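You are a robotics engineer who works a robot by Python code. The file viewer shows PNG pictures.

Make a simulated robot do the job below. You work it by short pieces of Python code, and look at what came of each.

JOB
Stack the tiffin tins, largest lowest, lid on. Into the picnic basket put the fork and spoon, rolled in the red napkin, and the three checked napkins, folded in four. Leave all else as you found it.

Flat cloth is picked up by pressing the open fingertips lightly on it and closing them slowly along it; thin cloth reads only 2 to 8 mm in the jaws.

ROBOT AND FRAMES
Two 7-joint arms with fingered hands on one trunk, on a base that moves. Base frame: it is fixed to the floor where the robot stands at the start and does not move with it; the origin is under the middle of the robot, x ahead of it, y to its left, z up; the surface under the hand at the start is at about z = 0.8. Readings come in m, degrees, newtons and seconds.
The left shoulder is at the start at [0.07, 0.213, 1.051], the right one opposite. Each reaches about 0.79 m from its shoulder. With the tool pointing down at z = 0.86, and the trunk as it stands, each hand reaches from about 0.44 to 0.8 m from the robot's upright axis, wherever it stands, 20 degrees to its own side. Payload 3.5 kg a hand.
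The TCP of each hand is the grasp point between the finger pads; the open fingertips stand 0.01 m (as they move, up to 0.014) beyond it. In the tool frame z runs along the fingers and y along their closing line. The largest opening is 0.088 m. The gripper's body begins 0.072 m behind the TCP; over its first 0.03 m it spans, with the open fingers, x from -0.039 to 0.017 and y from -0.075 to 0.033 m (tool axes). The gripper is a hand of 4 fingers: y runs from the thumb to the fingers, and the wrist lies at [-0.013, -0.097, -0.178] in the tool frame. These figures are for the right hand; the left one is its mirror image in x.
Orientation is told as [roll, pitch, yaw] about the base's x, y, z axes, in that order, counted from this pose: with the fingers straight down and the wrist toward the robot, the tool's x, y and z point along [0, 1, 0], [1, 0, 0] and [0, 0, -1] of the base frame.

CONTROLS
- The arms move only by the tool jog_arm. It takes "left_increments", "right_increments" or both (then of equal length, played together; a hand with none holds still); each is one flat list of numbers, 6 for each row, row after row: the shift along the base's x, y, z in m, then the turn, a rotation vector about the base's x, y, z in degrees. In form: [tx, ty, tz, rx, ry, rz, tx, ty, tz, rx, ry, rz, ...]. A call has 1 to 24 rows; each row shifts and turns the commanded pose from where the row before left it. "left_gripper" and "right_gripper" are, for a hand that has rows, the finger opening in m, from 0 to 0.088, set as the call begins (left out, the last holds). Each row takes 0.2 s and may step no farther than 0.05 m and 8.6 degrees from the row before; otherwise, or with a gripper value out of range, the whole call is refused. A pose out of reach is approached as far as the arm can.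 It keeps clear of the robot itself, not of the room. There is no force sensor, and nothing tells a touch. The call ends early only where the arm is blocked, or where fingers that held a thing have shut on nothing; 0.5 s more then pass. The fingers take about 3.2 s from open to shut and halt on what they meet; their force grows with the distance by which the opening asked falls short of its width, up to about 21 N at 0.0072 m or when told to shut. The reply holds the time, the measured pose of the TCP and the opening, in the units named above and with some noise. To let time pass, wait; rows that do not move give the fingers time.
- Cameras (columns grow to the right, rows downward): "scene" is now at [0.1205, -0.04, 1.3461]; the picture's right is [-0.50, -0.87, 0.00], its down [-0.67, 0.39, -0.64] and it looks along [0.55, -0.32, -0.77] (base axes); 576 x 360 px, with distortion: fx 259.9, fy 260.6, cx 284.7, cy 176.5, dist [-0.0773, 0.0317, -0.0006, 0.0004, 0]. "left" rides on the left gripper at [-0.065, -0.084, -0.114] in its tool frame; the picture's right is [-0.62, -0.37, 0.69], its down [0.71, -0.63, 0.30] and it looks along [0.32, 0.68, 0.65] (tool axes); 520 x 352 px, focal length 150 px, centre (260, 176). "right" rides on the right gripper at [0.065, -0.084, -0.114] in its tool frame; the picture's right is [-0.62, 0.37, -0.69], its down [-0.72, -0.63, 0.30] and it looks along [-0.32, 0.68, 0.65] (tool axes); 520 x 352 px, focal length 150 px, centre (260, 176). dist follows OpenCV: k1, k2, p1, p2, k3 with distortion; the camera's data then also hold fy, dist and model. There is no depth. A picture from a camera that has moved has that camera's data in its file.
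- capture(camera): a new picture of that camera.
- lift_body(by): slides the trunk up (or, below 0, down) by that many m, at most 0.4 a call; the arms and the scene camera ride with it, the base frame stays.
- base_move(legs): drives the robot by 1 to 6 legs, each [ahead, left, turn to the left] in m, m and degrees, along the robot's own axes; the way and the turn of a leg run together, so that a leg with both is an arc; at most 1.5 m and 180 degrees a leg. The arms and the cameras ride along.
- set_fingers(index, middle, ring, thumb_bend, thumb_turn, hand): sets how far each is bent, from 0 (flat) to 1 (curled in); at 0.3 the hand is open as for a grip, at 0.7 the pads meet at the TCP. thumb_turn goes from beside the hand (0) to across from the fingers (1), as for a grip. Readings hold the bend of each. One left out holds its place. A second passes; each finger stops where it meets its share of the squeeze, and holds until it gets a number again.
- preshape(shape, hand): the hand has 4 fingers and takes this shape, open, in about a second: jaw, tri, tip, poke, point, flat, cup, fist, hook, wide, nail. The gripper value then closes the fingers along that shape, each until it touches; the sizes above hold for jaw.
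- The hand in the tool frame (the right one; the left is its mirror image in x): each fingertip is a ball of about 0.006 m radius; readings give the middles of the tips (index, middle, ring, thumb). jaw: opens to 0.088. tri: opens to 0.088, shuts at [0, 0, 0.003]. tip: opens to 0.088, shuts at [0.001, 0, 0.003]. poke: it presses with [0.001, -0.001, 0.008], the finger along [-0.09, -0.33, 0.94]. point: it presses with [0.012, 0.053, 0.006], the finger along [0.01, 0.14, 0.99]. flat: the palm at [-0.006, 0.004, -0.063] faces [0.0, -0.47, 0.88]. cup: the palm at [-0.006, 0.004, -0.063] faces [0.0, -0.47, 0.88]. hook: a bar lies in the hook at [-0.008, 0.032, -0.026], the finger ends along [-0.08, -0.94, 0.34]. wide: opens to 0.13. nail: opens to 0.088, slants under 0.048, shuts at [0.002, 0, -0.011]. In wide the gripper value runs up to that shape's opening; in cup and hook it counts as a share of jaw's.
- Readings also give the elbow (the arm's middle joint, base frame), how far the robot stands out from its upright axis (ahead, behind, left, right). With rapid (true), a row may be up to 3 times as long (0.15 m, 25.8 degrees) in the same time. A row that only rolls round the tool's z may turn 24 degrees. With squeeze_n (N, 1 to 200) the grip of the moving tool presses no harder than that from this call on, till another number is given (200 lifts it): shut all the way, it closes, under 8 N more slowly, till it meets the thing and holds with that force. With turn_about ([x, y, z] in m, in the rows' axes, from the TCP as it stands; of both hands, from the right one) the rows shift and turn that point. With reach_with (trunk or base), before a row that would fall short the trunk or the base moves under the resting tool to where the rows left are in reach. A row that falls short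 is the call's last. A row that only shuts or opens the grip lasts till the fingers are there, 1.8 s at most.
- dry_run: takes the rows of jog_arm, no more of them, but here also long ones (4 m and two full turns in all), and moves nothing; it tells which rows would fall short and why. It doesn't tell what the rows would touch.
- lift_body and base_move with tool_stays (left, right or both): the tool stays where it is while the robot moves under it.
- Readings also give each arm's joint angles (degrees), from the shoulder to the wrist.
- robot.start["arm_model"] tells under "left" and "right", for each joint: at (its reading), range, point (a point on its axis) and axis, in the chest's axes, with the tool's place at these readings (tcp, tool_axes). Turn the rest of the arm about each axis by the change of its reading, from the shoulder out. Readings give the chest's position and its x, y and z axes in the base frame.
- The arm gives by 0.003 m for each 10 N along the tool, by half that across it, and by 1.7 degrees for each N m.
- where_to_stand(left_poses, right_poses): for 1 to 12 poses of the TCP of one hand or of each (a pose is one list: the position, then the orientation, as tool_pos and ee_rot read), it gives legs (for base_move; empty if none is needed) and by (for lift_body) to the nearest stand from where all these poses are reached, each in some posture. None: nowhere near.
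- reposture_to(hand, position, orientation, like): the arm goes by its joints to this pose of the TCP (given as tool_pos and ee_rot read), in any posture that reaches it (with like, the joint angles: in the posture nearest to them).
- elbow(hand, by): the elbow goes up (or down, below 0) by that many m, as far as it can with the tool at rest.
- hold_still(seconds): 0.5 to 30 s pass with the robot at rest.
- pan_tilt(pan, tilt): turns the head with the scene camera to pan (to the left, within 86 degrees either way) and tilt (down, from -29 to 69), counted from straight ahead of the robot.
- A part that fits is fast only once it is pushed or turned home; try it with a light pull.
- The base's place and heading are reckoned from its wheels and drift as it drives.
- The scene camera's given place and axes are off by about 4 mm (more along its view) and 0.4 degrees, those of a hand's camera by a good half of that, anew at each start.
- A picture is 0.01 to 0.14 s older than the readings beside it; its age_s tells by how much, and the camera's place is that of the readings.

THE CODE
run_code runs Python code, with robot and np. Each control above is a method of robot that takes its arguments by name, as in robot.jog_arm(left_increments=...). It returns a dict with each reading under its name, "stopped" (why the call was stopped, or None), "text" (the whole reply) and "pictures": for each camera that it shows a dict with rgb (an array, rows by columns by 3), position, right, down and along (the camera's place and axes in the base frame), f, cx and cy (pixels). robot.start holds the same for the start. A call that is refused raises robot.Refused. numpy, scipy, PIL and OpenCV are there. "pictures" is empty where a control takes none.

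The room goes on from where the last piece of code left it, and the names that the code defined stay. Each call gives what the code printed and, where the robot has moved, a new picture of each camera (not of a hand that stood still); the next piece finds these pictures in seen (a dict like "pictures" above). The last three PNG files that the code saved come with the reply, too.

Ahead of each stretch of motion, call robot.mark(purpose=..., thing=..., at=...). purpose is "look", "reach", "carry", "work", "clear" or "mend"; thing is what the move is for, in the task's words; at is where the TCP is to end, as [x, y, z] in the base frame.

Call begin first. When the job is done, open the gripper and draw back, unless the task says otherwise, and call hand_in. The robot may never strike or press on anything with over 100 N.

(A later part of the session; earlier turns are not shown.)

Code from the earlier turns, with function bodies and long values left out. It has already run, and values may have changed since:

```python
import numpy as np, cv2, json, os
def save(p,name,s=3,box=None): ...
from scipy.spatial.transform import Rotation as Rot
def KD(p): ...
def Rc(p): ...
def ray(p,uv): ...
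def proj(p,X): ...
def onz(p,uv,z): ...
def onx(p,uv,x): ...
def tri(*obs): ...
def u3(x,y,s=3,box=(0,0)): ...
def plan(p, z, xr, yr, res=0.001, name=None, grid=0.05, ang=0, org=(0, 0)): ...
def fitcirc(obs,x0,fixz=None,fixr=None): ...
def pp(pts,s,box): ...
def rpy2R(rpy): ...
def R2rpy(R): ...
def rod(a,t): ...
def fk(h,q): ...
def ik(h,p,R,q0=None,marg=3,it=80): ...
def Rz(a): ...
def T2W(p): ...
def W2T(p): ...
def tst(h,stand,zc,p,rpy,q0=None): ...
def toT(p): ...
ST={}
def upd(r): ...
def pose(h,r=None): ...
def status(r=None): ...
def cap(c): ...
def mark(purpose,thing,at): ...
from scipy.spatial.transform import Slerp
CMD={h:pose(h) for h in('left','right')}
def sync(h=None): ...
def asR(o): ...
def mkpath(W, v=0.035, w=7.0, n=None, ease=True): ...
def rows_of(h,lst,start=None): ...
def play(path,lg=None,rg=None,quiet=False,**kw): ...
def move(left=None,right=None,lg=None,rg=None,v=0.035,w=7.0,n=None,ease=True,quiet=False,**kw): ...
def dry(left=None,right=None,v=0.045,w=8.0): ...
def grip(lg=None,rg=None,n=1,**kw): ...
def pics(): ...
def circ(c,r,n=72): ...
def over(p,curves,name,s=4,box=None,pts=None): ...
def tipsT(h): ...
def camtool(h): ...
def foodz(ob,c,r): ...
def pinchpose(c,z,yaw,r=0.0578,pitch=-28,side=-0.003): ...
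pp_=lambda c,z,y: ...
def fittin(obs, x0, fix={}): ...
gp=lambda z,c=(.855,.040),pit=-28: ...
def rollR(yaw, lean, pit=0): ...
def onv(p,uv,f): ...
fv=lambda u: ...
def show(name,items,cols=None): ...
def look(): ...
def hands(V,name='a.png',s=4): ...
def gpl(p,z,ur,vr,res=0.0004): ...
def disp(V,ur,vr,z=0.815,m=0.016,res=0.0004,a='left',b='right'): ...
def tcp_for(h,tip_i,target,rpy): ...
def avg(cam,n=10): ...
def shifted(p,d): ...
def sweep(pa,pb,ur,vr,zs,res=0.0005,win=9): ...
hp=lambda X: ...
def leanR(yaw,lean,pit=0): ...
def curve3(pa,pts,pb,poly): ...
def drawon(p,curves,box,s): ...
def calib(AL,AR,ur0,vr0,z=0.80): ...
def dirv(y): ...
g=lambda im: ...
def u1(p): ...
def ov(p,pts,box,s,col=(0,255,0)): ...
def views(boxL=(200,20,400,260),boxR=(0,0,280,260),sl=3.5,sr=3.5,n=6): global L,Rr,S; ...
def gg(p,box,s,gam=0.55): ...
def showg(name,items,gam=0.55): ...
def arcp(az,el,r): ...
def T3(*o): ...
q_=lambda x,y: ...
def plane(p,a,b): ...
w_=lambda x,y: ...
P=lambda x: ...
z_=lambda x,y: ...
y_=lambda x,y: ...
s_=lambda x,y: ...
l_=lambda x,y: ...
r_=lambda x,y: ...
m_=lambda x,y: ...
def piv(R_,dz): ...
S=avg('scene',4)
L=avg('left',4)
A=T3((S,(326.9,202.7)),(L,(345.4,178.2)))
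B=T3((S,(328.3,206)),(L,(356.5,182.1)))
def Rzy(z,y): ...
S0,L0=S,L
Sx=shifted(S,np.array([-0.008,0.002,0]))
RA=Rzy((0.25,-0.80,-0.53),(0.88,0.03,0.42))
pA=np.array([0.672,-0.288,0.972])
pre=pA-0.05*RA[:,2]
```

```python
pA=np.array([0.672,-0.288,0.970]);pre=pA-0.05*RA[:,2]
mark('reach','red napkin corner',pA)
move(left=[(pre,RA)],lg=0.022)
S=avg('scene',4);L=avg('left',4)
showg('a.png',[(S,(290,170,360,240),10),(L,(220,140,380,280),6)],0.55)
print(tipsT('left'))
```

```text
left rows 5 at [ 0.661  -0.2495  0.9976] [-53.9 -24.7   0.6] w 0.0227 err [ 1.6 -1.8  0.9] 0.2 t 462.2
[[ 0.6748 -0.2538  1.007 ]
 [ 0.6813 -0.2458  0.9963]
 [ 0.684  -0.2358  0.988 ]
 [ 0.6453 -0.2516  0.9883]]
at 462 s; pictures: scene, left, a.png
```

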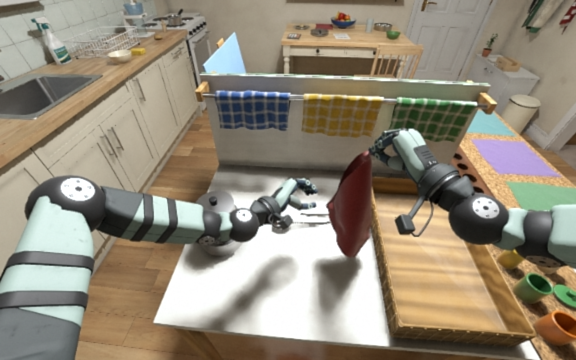

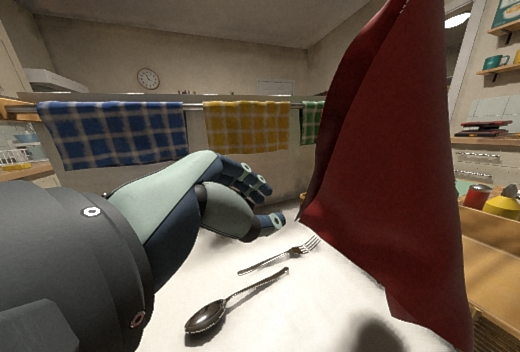

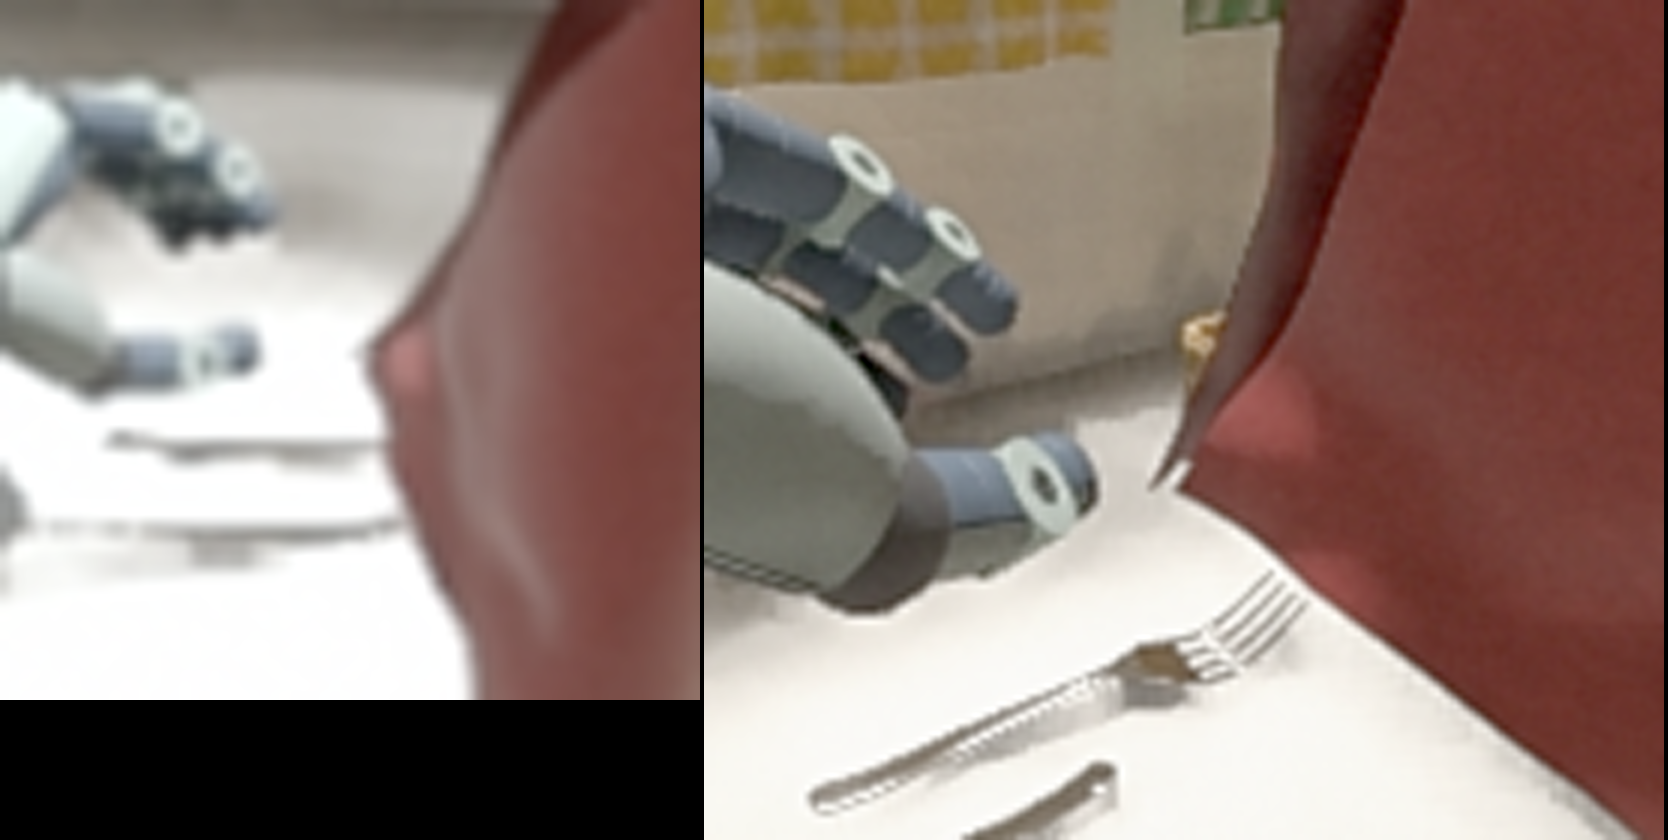

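```python
S1,L1=S,L
robot.hold_still(seconds=1.5)
S=avg('scene',4);L=avg('left',4)
showg('a.png',[(S1,(315,190,345,225),14),(S,(315,190,345,225),14)],0.55)
showg('b.png',[(L1,(275,180,335,250),12),(L,(275,180,335,250),12)],0.5)
Sx=shifted(S1,np.array([-0.008,0.002,0]))
print(T3((Sx,(325.3,205.3)),(L1,(294.3,222))),T3((Sx,(326.6,206.8)),(L1,(298.5,221.3))))
print(S['position'],S0['position'],pose('right')[0])
```

```text
(array([ 0.663 , -0.2805,  0.9672]), [0.0022, 0.0022]) (array([ 0.6572, -0.283 ,  0.9699]), [0.0011, 0.0011])
[ 0.216  -0.2166  1.4764] [ 0.2157 -0.2163  1.4774] [ 0.6207 -0.3503  1.1909]
at 465 s; pictures: scene, a.png, b.png
```

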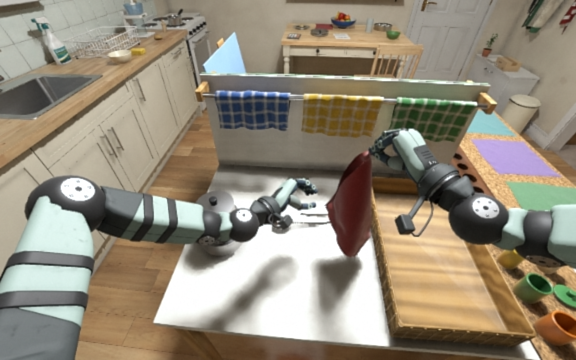

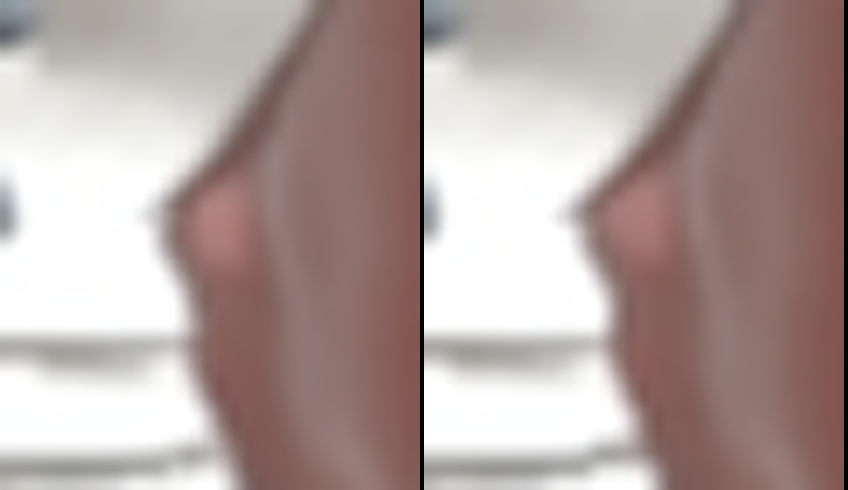

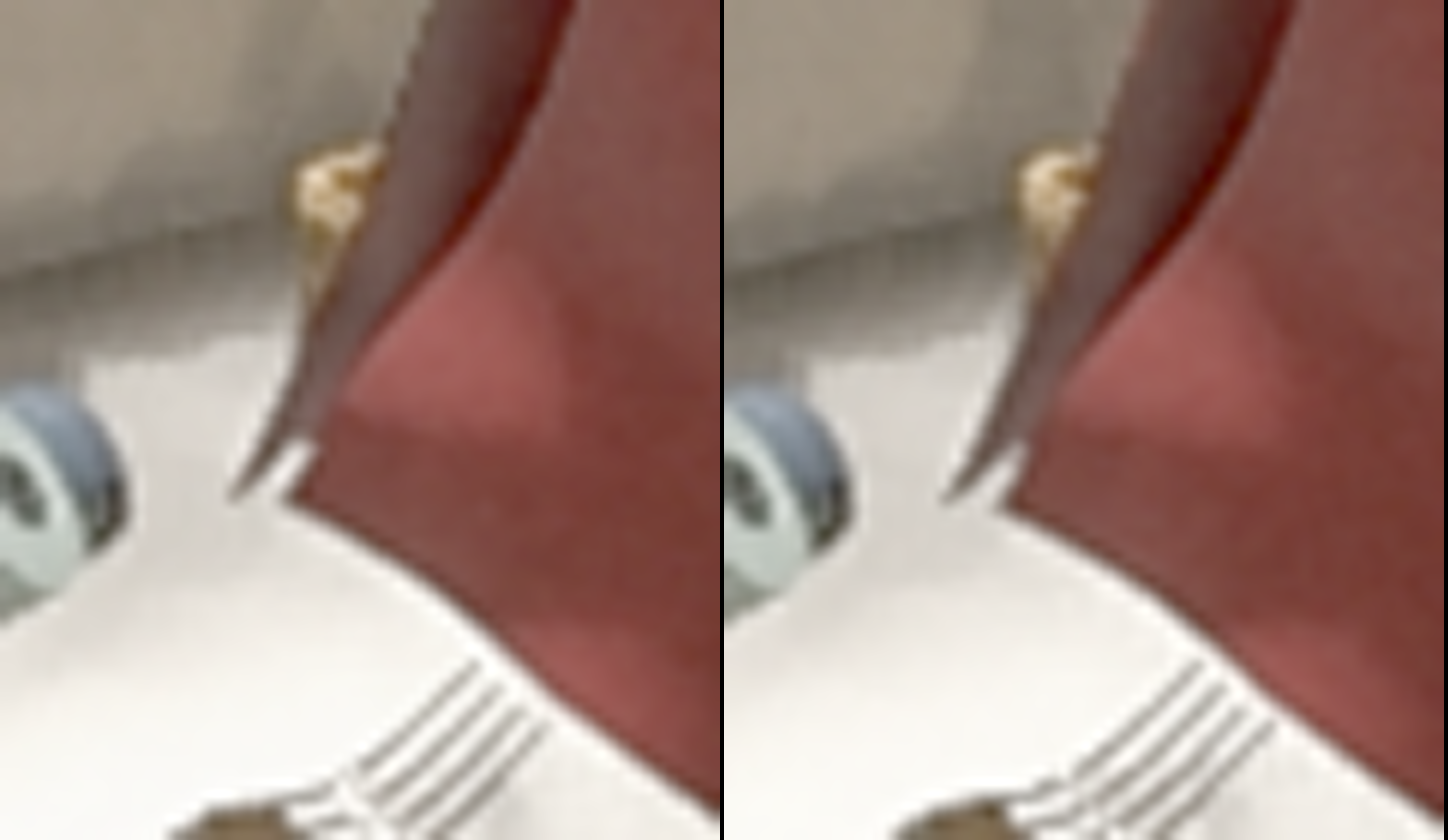

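```python
showg('a.png',[(S,(318,145,378,225),14),(L,(280,20,380,240),5)],0.5)
```

```text
at 465 s; pictures: a.png
```

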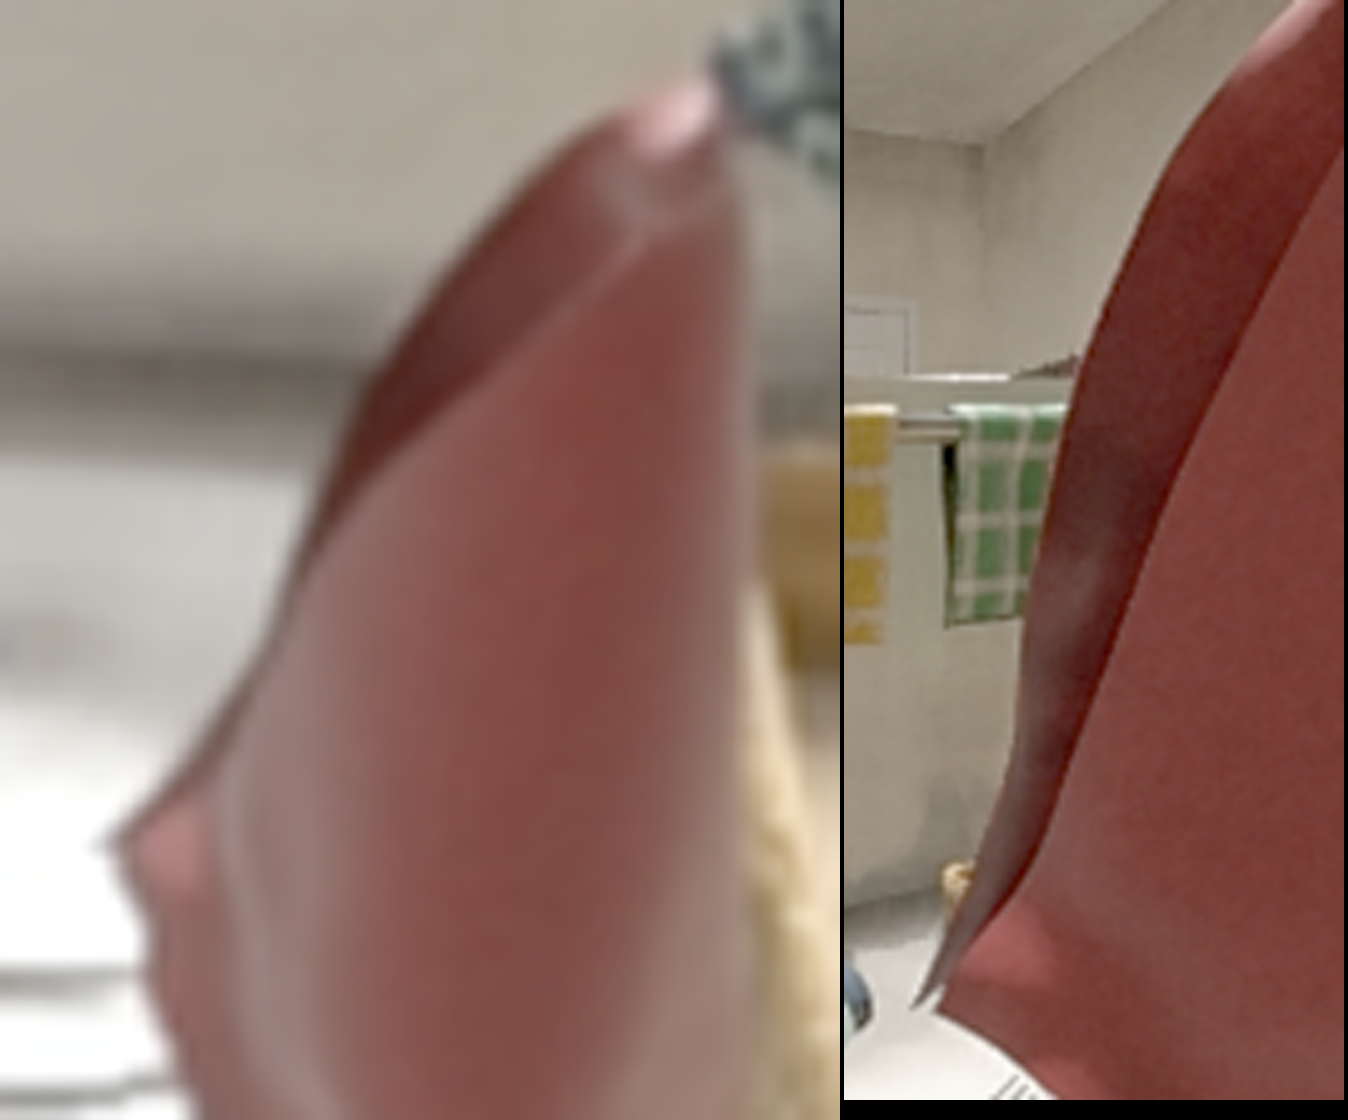

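```python
Sx=shifted(S,np.array([-0.008,0.002,0]))
fs=lambda x,y:(318+x/14-.5,145+y/14-.5); fl=lambda x,y:(280+(x-844)/5-.5,20+y/5-.5)
print('far');curve3(L,[fl(*q) for q in [(912,1010),(955,915),(1010,770),(1025,620),(1055,480),(1085,355),(1165,170)]],Sx,[fs(*q) for q in [(100,850),(200,745),(265,640),(320,490),(365,385),(440,270),(580,125)]])
print('near');curve3(L,[fl(*q) for q in [(935,1010),(965,945),(1030,865),(1080,730),(1135,590),(1190,455),(1270,270)]],Sx,[fs(*q) for q in [(120,860),(140,835),(205,795),(240,700),(295,590),(380,470),(520,345),(640,235)]])
```

```text
far
(293.1, 221.5) (array([ 0.6633, -0.28  ,  0.9663]), [0.0016, 0.0016])
(301.7, 202.5) (array([ 0.6498, -0.2829,  0.9948]), [0.0001, 0.0001])
(312.7, 173.5) (array([ 0.6502, -0.2954,  1.0238]), [0.0001, 0.0001])
(315.7, 143.5) (array([ 0.6555, -0.3026,  1.0519]), [0.0003, 0.0003])
(321.7, 115.5) (array([ 0.6528, -0.3054,  1.0774]), [0.0, 0.0])
(327.7, 90.5) (array([ 0.6499, -0.3079,  1.0974]), [0.0, 0.0])
(343.7, 53.5) (array([ 0.637 , -0.3087,  1.1194]), [0.0, 0.0])
near
(297.7, 221.5) (array([ 0.6594, -0.2835,  0.9678]), [0.0018, 0.0018])
(303.7, 208.5) (array([ 0.6457, -0.2823,  0.9902]), [0.0, 0.0])
(316.7, 192.5) (array([ 0.632 , -0.2854,  1.0124]), [0.0, 0.0])
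(326.7, 165.5) (array([ 0.63  , -0.2926,  1.0365]), [0.0001, 0.0001])
(337.7, 137.5) (array([ 0.6221, -0.2936,  1.0596]), [0.0, 0.0])
(348.7, 110.5) (array([ 0.6156, -0.2945,  1.0774]), [0.0002, 0.0002])
(364.7, 73.5) (array([ 0.6104, -0.2982,  1.0978]), [0.0, 0.0])
at 465 s; pictures: none, as the robot has not moved
```

```python
RB=Rzy((0.10,-0.90,-0.42),(0.96,0.02,0.2))
th=np.array(ST['left_fingertips'][3]);print(th)
p1=np.array([0.641,-0.313,1.040])-RB@th
print(p1,R2rpy(RB))
move(left=[(p1-0.045*RB[:,2],RB),(p1,RB)],v=0.022)
S=avg('scene',4);L=avg('left',4)
showg('a.png',[(S,(300,145,378,235),10),(L,(220,120,380,290),6)],0.5)
print(tipsT('left'))
```

```text
[ 0.0004 -0.0182  0.0027]
[ 0.6585 -0.3105  1.0452] [-64.5607 -11.6152   0.8696]
left rows 7 at [ 0.6603 -0.3117  1.0462] [-64.4 -11.6   0.8] w 0.0227 err [ 1.8 -1.2  1. ] 0.2 t 467.9
[[ 0.6757 -0.3154  1.053 ]
 [ 0.6799 -0.3098  1.0398]
 [ 0.681  -0.3016  1.0295]
 [ 0.6428 -0.3142  1.041 ]]
at 468 s; pictures: scene, left, a.png
```

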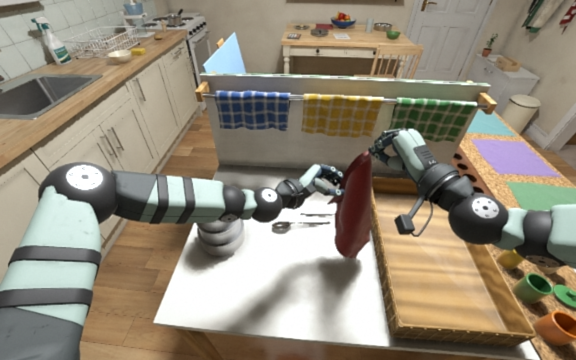

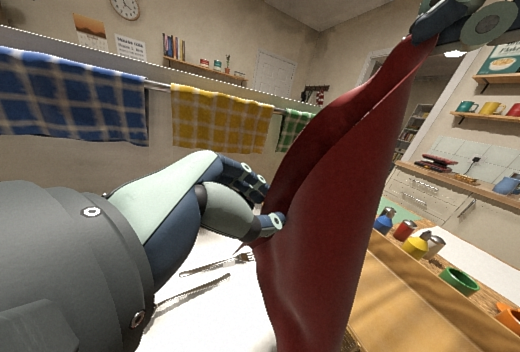

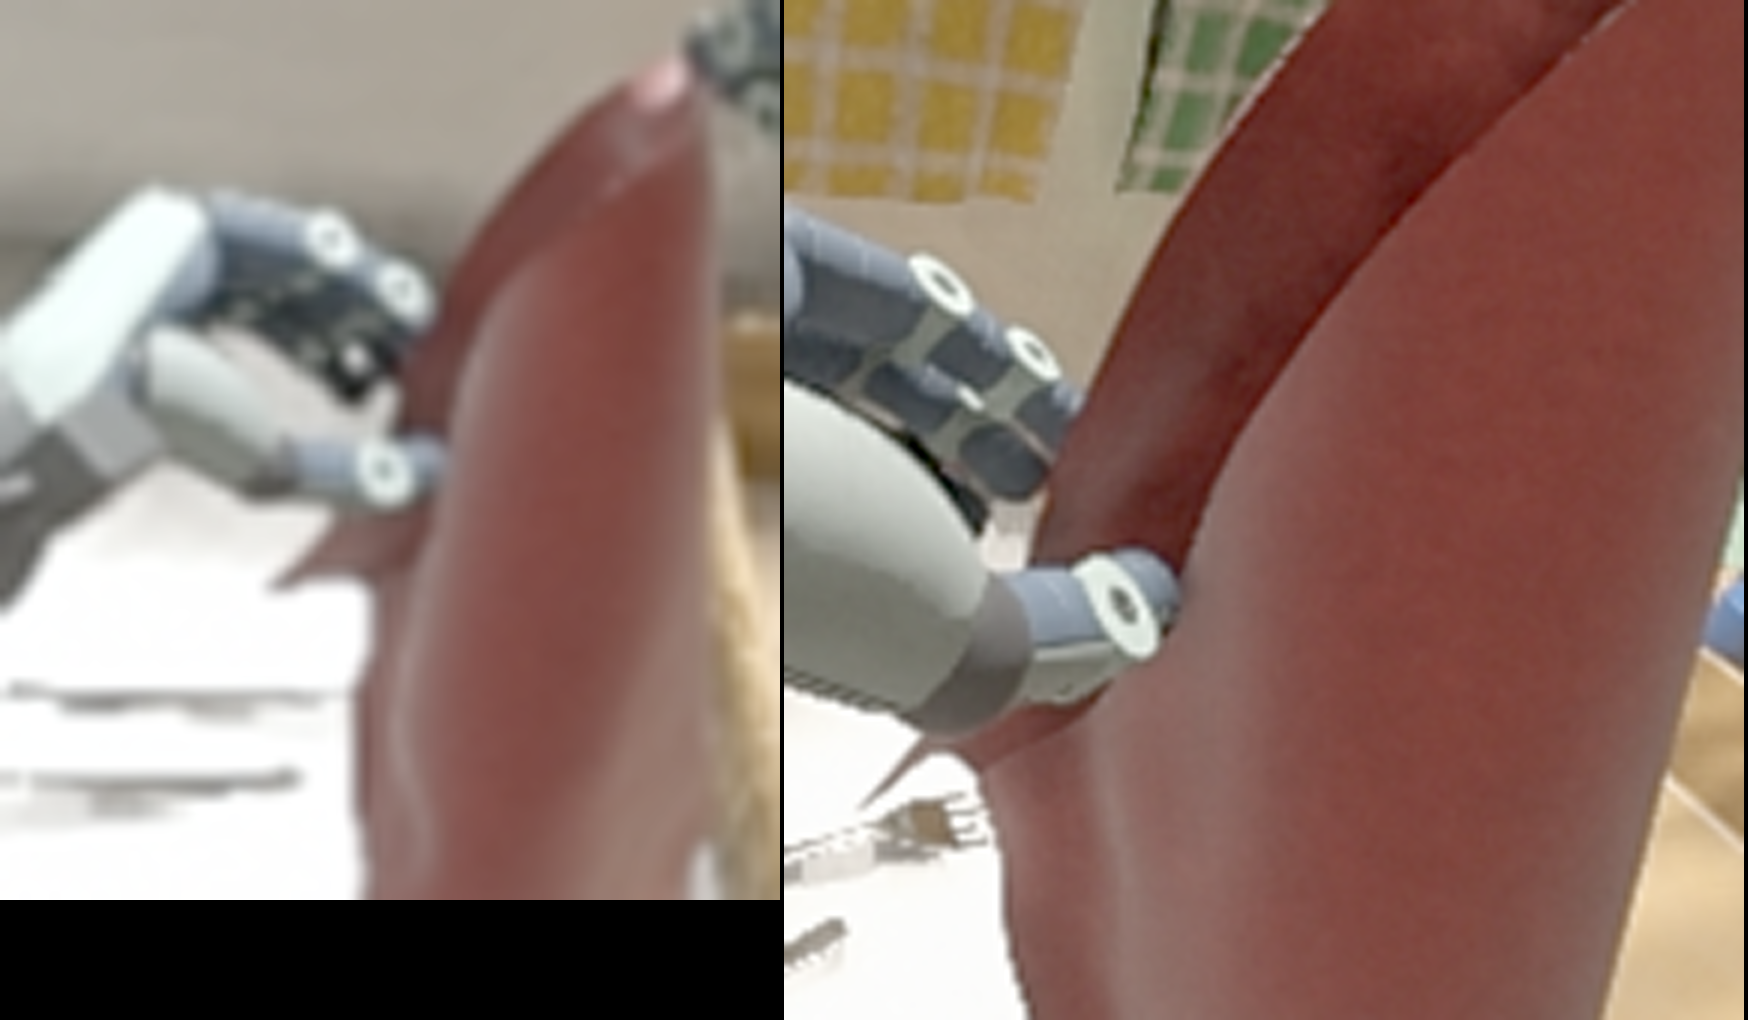

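```python
Sx=shifted(S,np.array([-0.008,0.002,0]))
print(T3((Sx,(326.8,204)),(L,(232.3,254.7))))
print(T3((Sx,(336.8,204)),(L,(252.5,248.3))))
showg('a.png',[(S,(318,180,358,220),20),(L,(225,215,295,285),12)],0.5)
```

```text
(array([ 0.6631, -0.283 ,  0.9761]), [0.0, 0.0])
(array([ 0.6644, -0.3085,  0.9766]), [0.0002, 0.0002])
at 468 s; pictures: a.png
```

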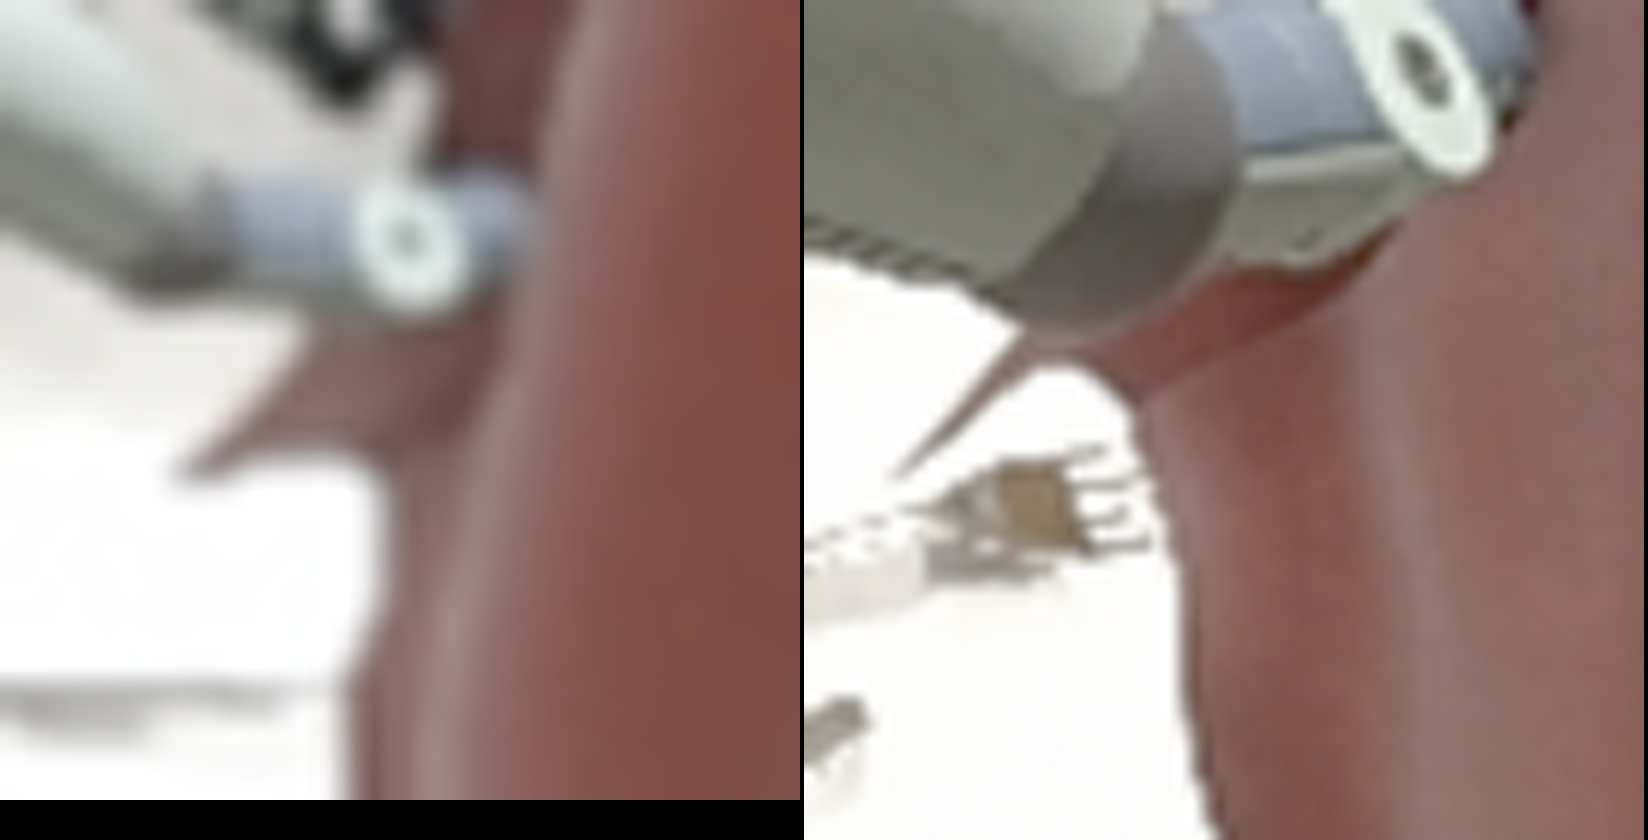

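```python
RC=Rzy((0.10,-0.88,-0.46),(0.93,0.0,0.3))
move(left=[((0.659,-0.304,1.012),RB),((0.663,-0.294,0.984),RC)],v=0.016,lg=0.014)
S=avg('scene',4);L=avg('left',4)
showg('a.png',[(S,(305,175,355,225),16),(L,(235,170,325,270),9)],0.5)
print(tipsT('left'))
```

```text
left rows 5 at [ 0.6645 -0.2955  0.984 ] [-61.2 -16.6  -2.5] w 0.0129 err [ 1.5 -1.5 -0. ] 0.1 t 470.8
[[ 0.6754 -0.3006  0.9902]
 [ 0.6801 -0.2935  0.9785]
 [ 0.6813 -0.2848  0.9676]
 [ 0.6532 -0.2962  0.9792]]
at 471 s; pictures: scene, left, a.png
```

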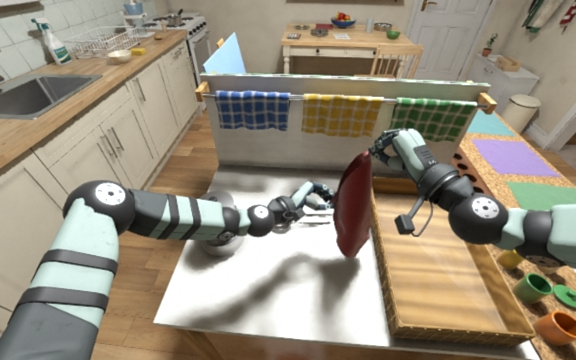

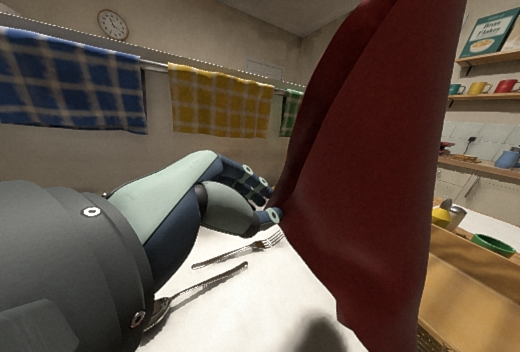

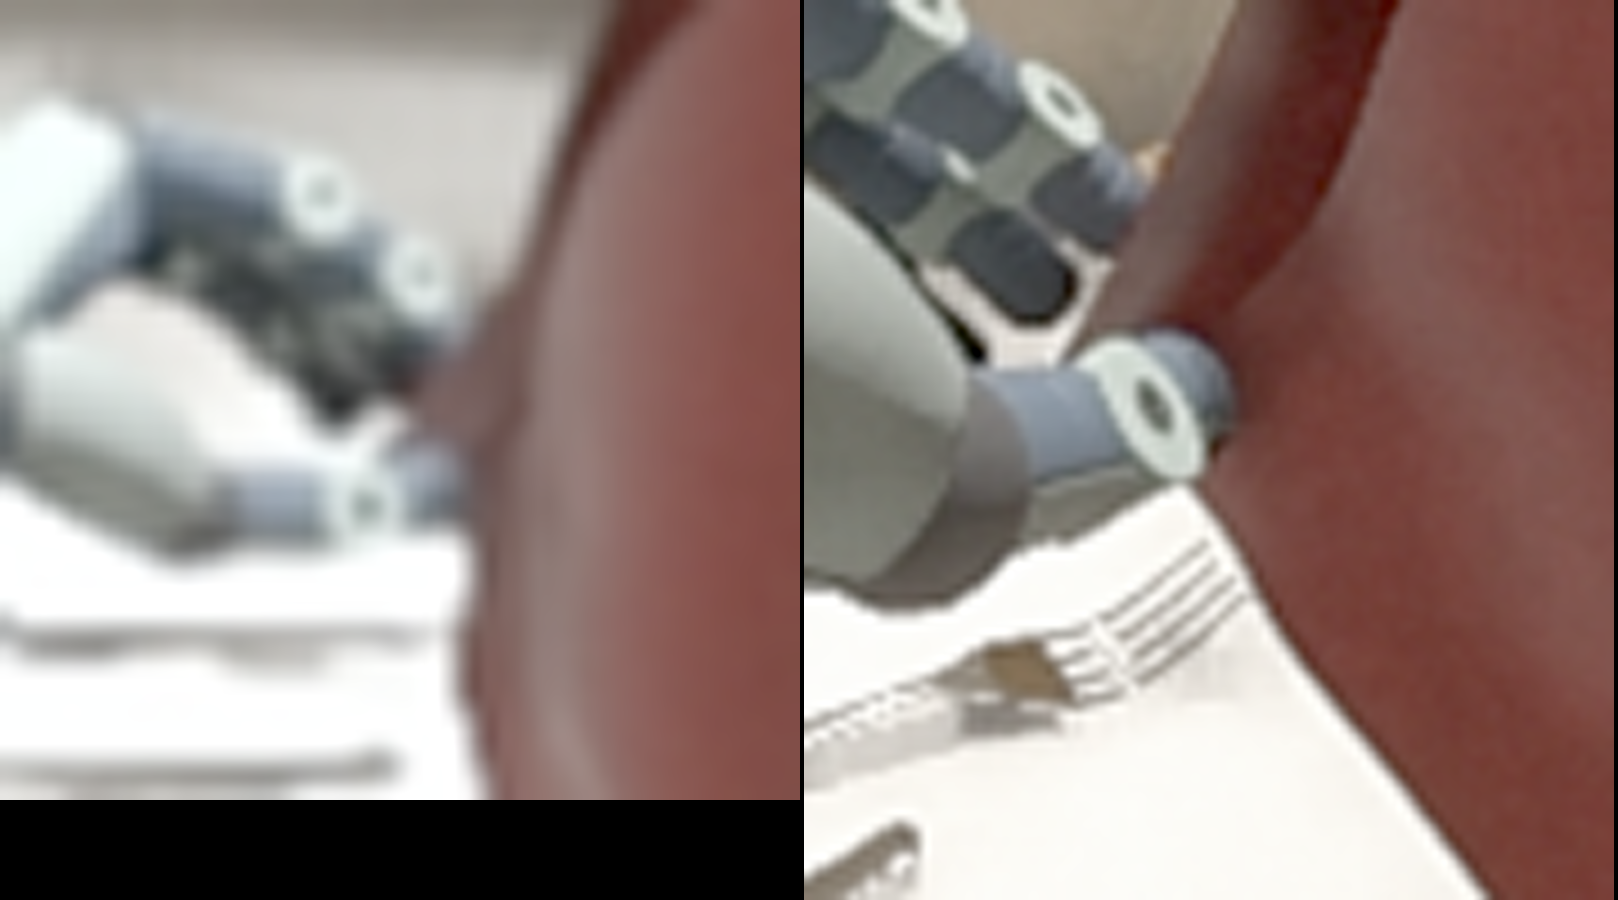

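```python
pc=CMD['left'][0]+np.array([-0.003,-0.001,-0.002])
move(left=[(pc,None)],lg=0.0,n=4,ease=False,squeeze_n=10)
grip(lg=0.0)
mark('carry','red napkin',(0.64,-0.22,1.05))
move(left=[((0.655,-0.235,1.04),leanR(0,55,-20))],v=0.022)
S=avg('scene',3);L=avg('left',3)
showg('a.png',[(S,(270,135,385,270),7),(L,(200,60,440,340),4)],0.55)
```

```text
left rows 4 at [ 0.662  -0.2959  0.9823] [-61.2 -16.6  -2.5] w 0.0 err [ 2.  -0.9  0.3] 0.1 t 473.2
left rows 1 at [ 0.662  -0.2959  0.9823] [-61.2 -16.6  -2.5] w 0.0 err [ 2.  -0.9  0.3] 0.1 t 473.4
left rows 5 at [ 0.6568 -0.2364  1.0411] [-56.7 -11.2  16.7] w 0.0 err [ 1.8 -1.4  1.1] 0.2 t 474.9
at 475 s; pictures: scene, left, a.png
```

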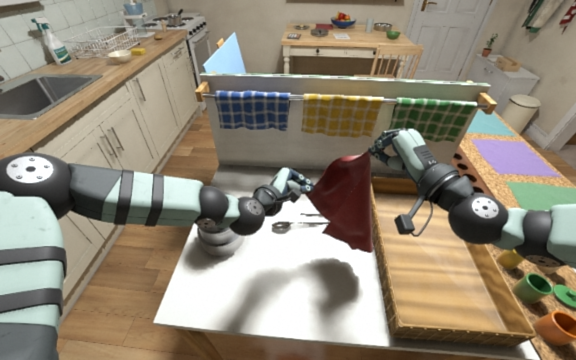

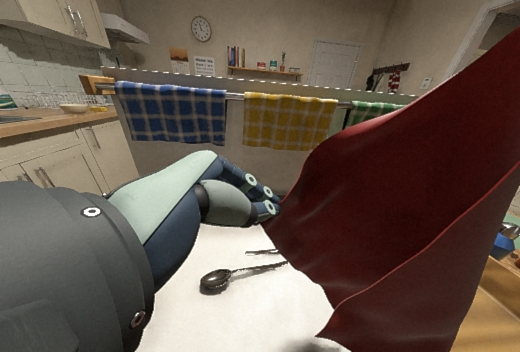

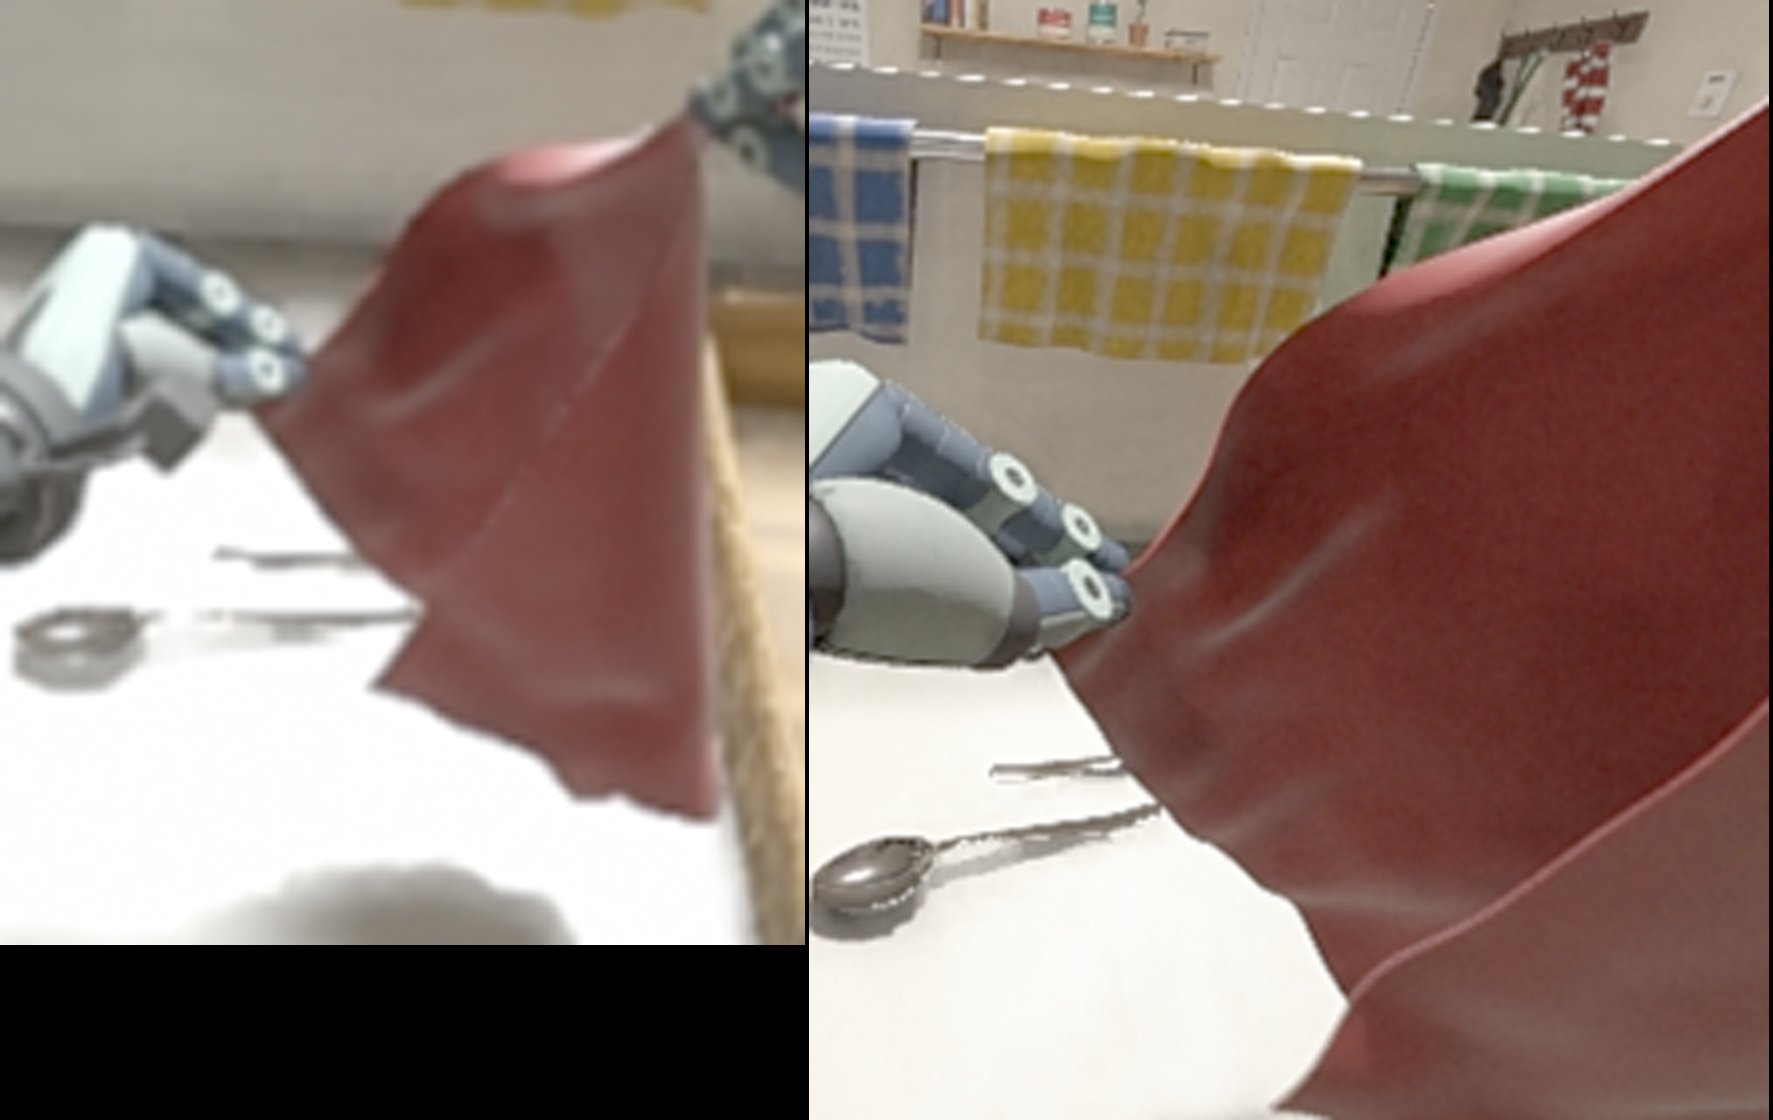

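```python
RL1=leanR(-10,22,-20);RR1=leanR(10,-35,-20)
wl=[((0.668,-0.175,1.062),leanR(-5,40,-20)),((0.675,-0.132,1.07),RL1)]
wr=[((0.655,-0.342,1.13),Slerp([0,1],Rot.from_matrix([CMD['right'][1],RR1]))(0.5).as_matrix()),((0.682,-0.332,1.07),RR1)]
dry(left=wl+[((0.445,-0.132,0.816),leanR(-30,15,0))],right=wr+[((0.452,-0.332,0.816),leanR(30,-25,0))])
```

```text
every row is in reach
left fingertips at the last pose, as now bent (base frame): [[0.412, -0.215, 0.815], [0.422, -0.204, 0.81], [0.429, -0.193, 0.81], [0.411, -0.207, 0.814]]
right fingertips at the last pose, as now bent (base frame): [[0.384, -0.404, 0.817], [0.389, -0.414, 0.809], [0.392, -0.427, 0.807], [0.382, -0.41, 0.813]]
at 479 s; pictures: scene
```

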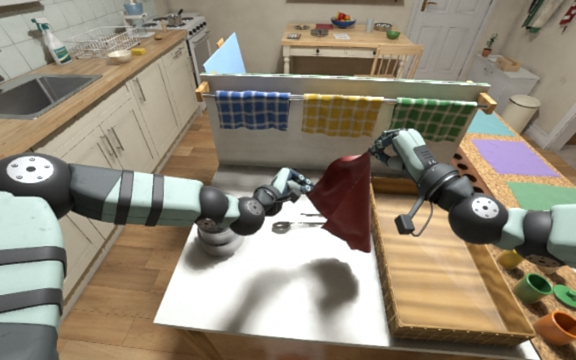

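```python
mark('carry','red napkin',(0.675,-0.132,1.07))
move(left=wl,right=wr,v=0.025)
S=avg('scene',3);L=avg('left',3);Rr=avg('right',3)
showg('a.png',[(S,(220,120,400,280),7)],0.55)
showg('b.png',[(L,(200,100,520,352),3),(Rr,(0,100,320,352),3)],0.55)
```

```text
left rows 8 at [ 0.6764 -0.1336  1.0706] [-23.3 -18.5  -2.3] w 0.0 err [ 1.4 -1.6  0.6] 0.1 t 481.3
right rows 8 at [ 0.683  -0.3315  1.0712] [ 37.  -16.2  -1.9] w 0.0 err [1.  0.5 1.2] 0.3 t 481.3
at 481 s; pictures: scene, right, left, a.png, b.png
```

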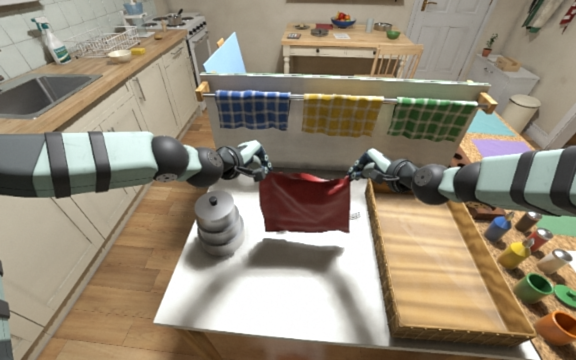

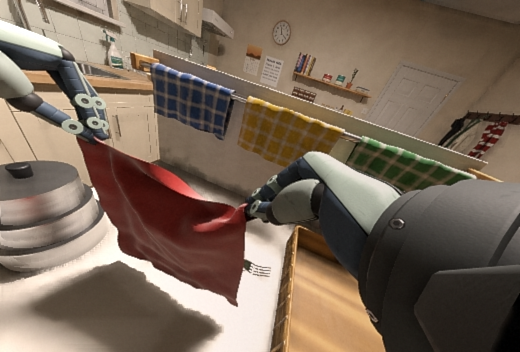

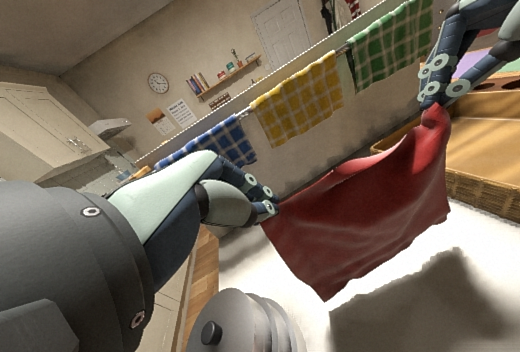

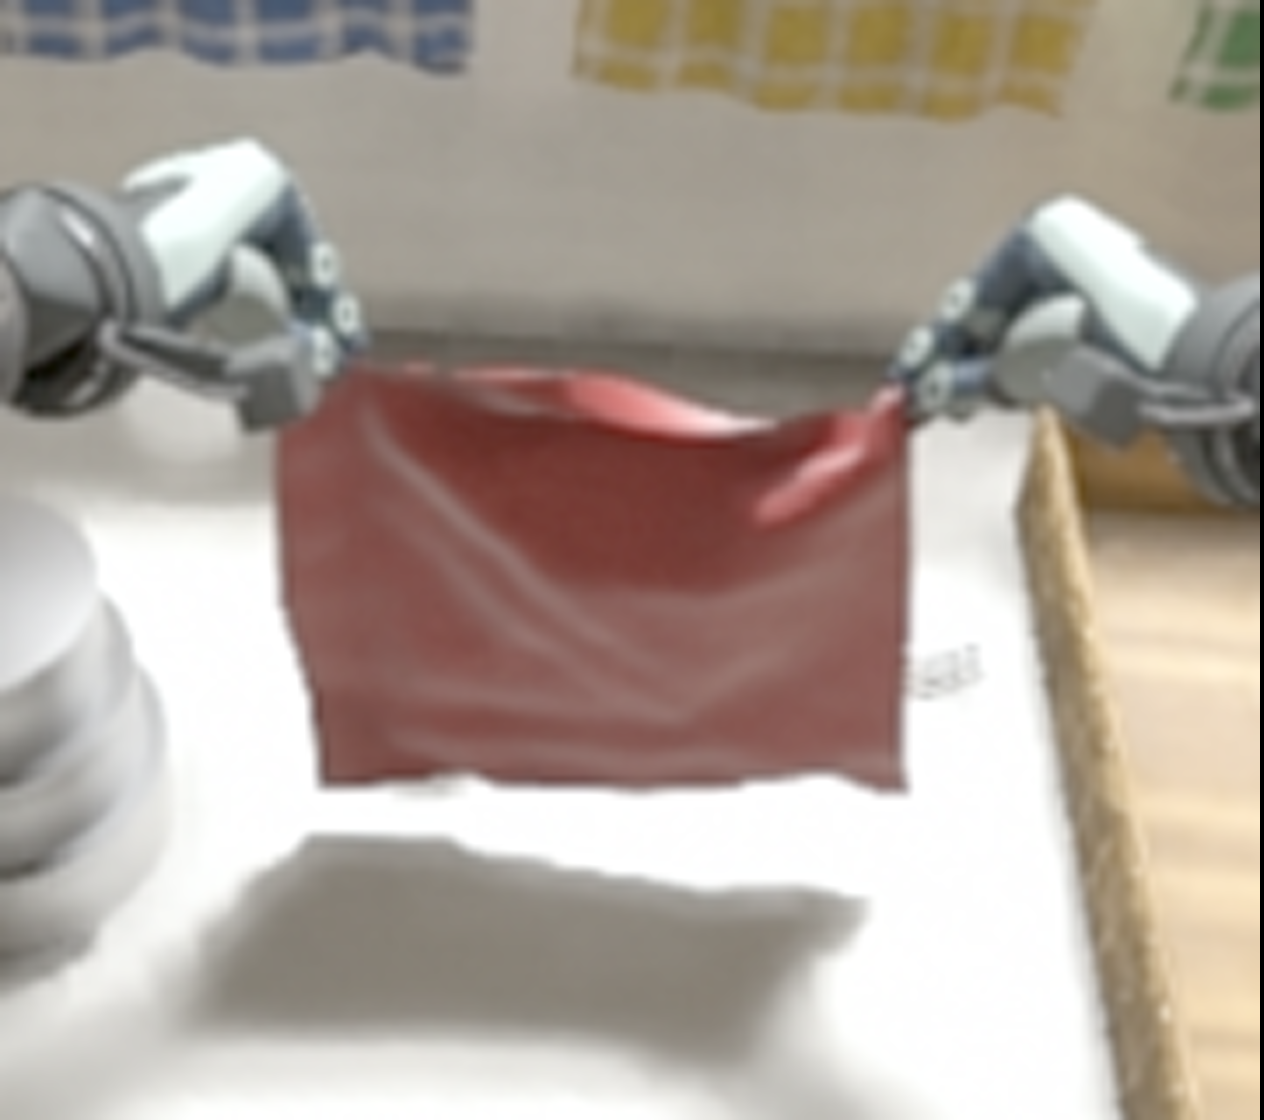

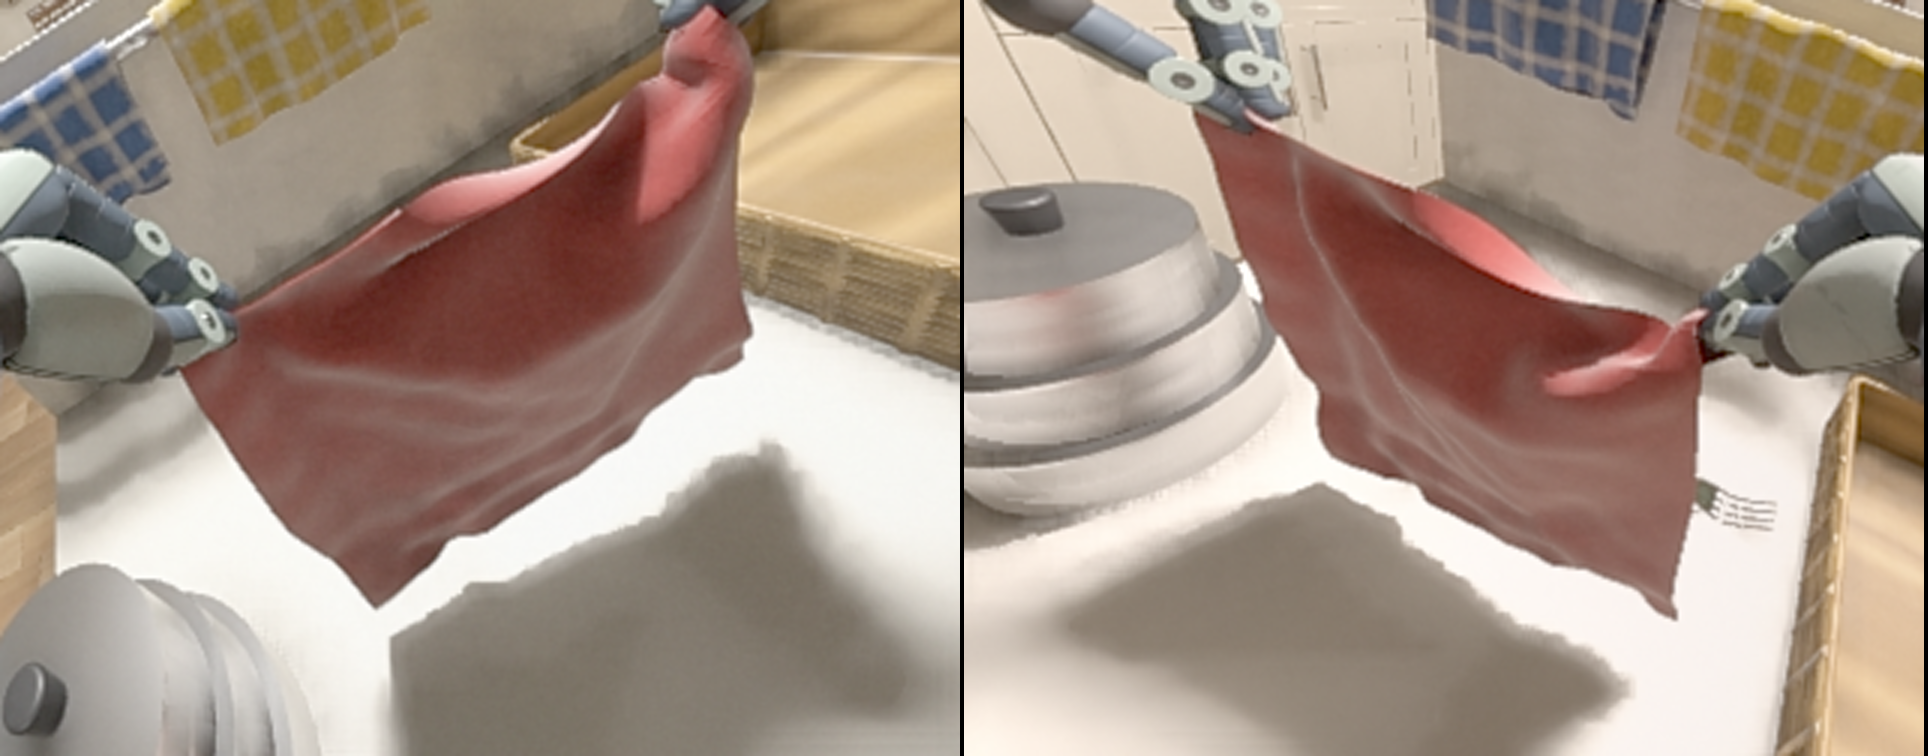

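```python
print(T3((S,(266,232.1)),(L,(325.3,302.7))),T3((S,(349.4,233.3)),(Rr,(237,306))))
print(T3((S,(266,232.1)),(Rr,(122,252))))
print(T3((L,(260.5,222.5)),(Rr,(77.5,137))))
```

```text
(array([ 0.6624, -0.1193,  0.8464]), [0.0018, 0.0018]) (array([ 0.6843, -0.3655,  0.8392]), [0.0012, 0.0012])
(array([ 0.6811, -0.1164,  0.8235]), [0.0021, 0.0021])
(array([ 0.6717, -0.1178,  1.0648]), [0.0041, 0.0041])
at 481 s; pictures: none, as the robot has not moved
```

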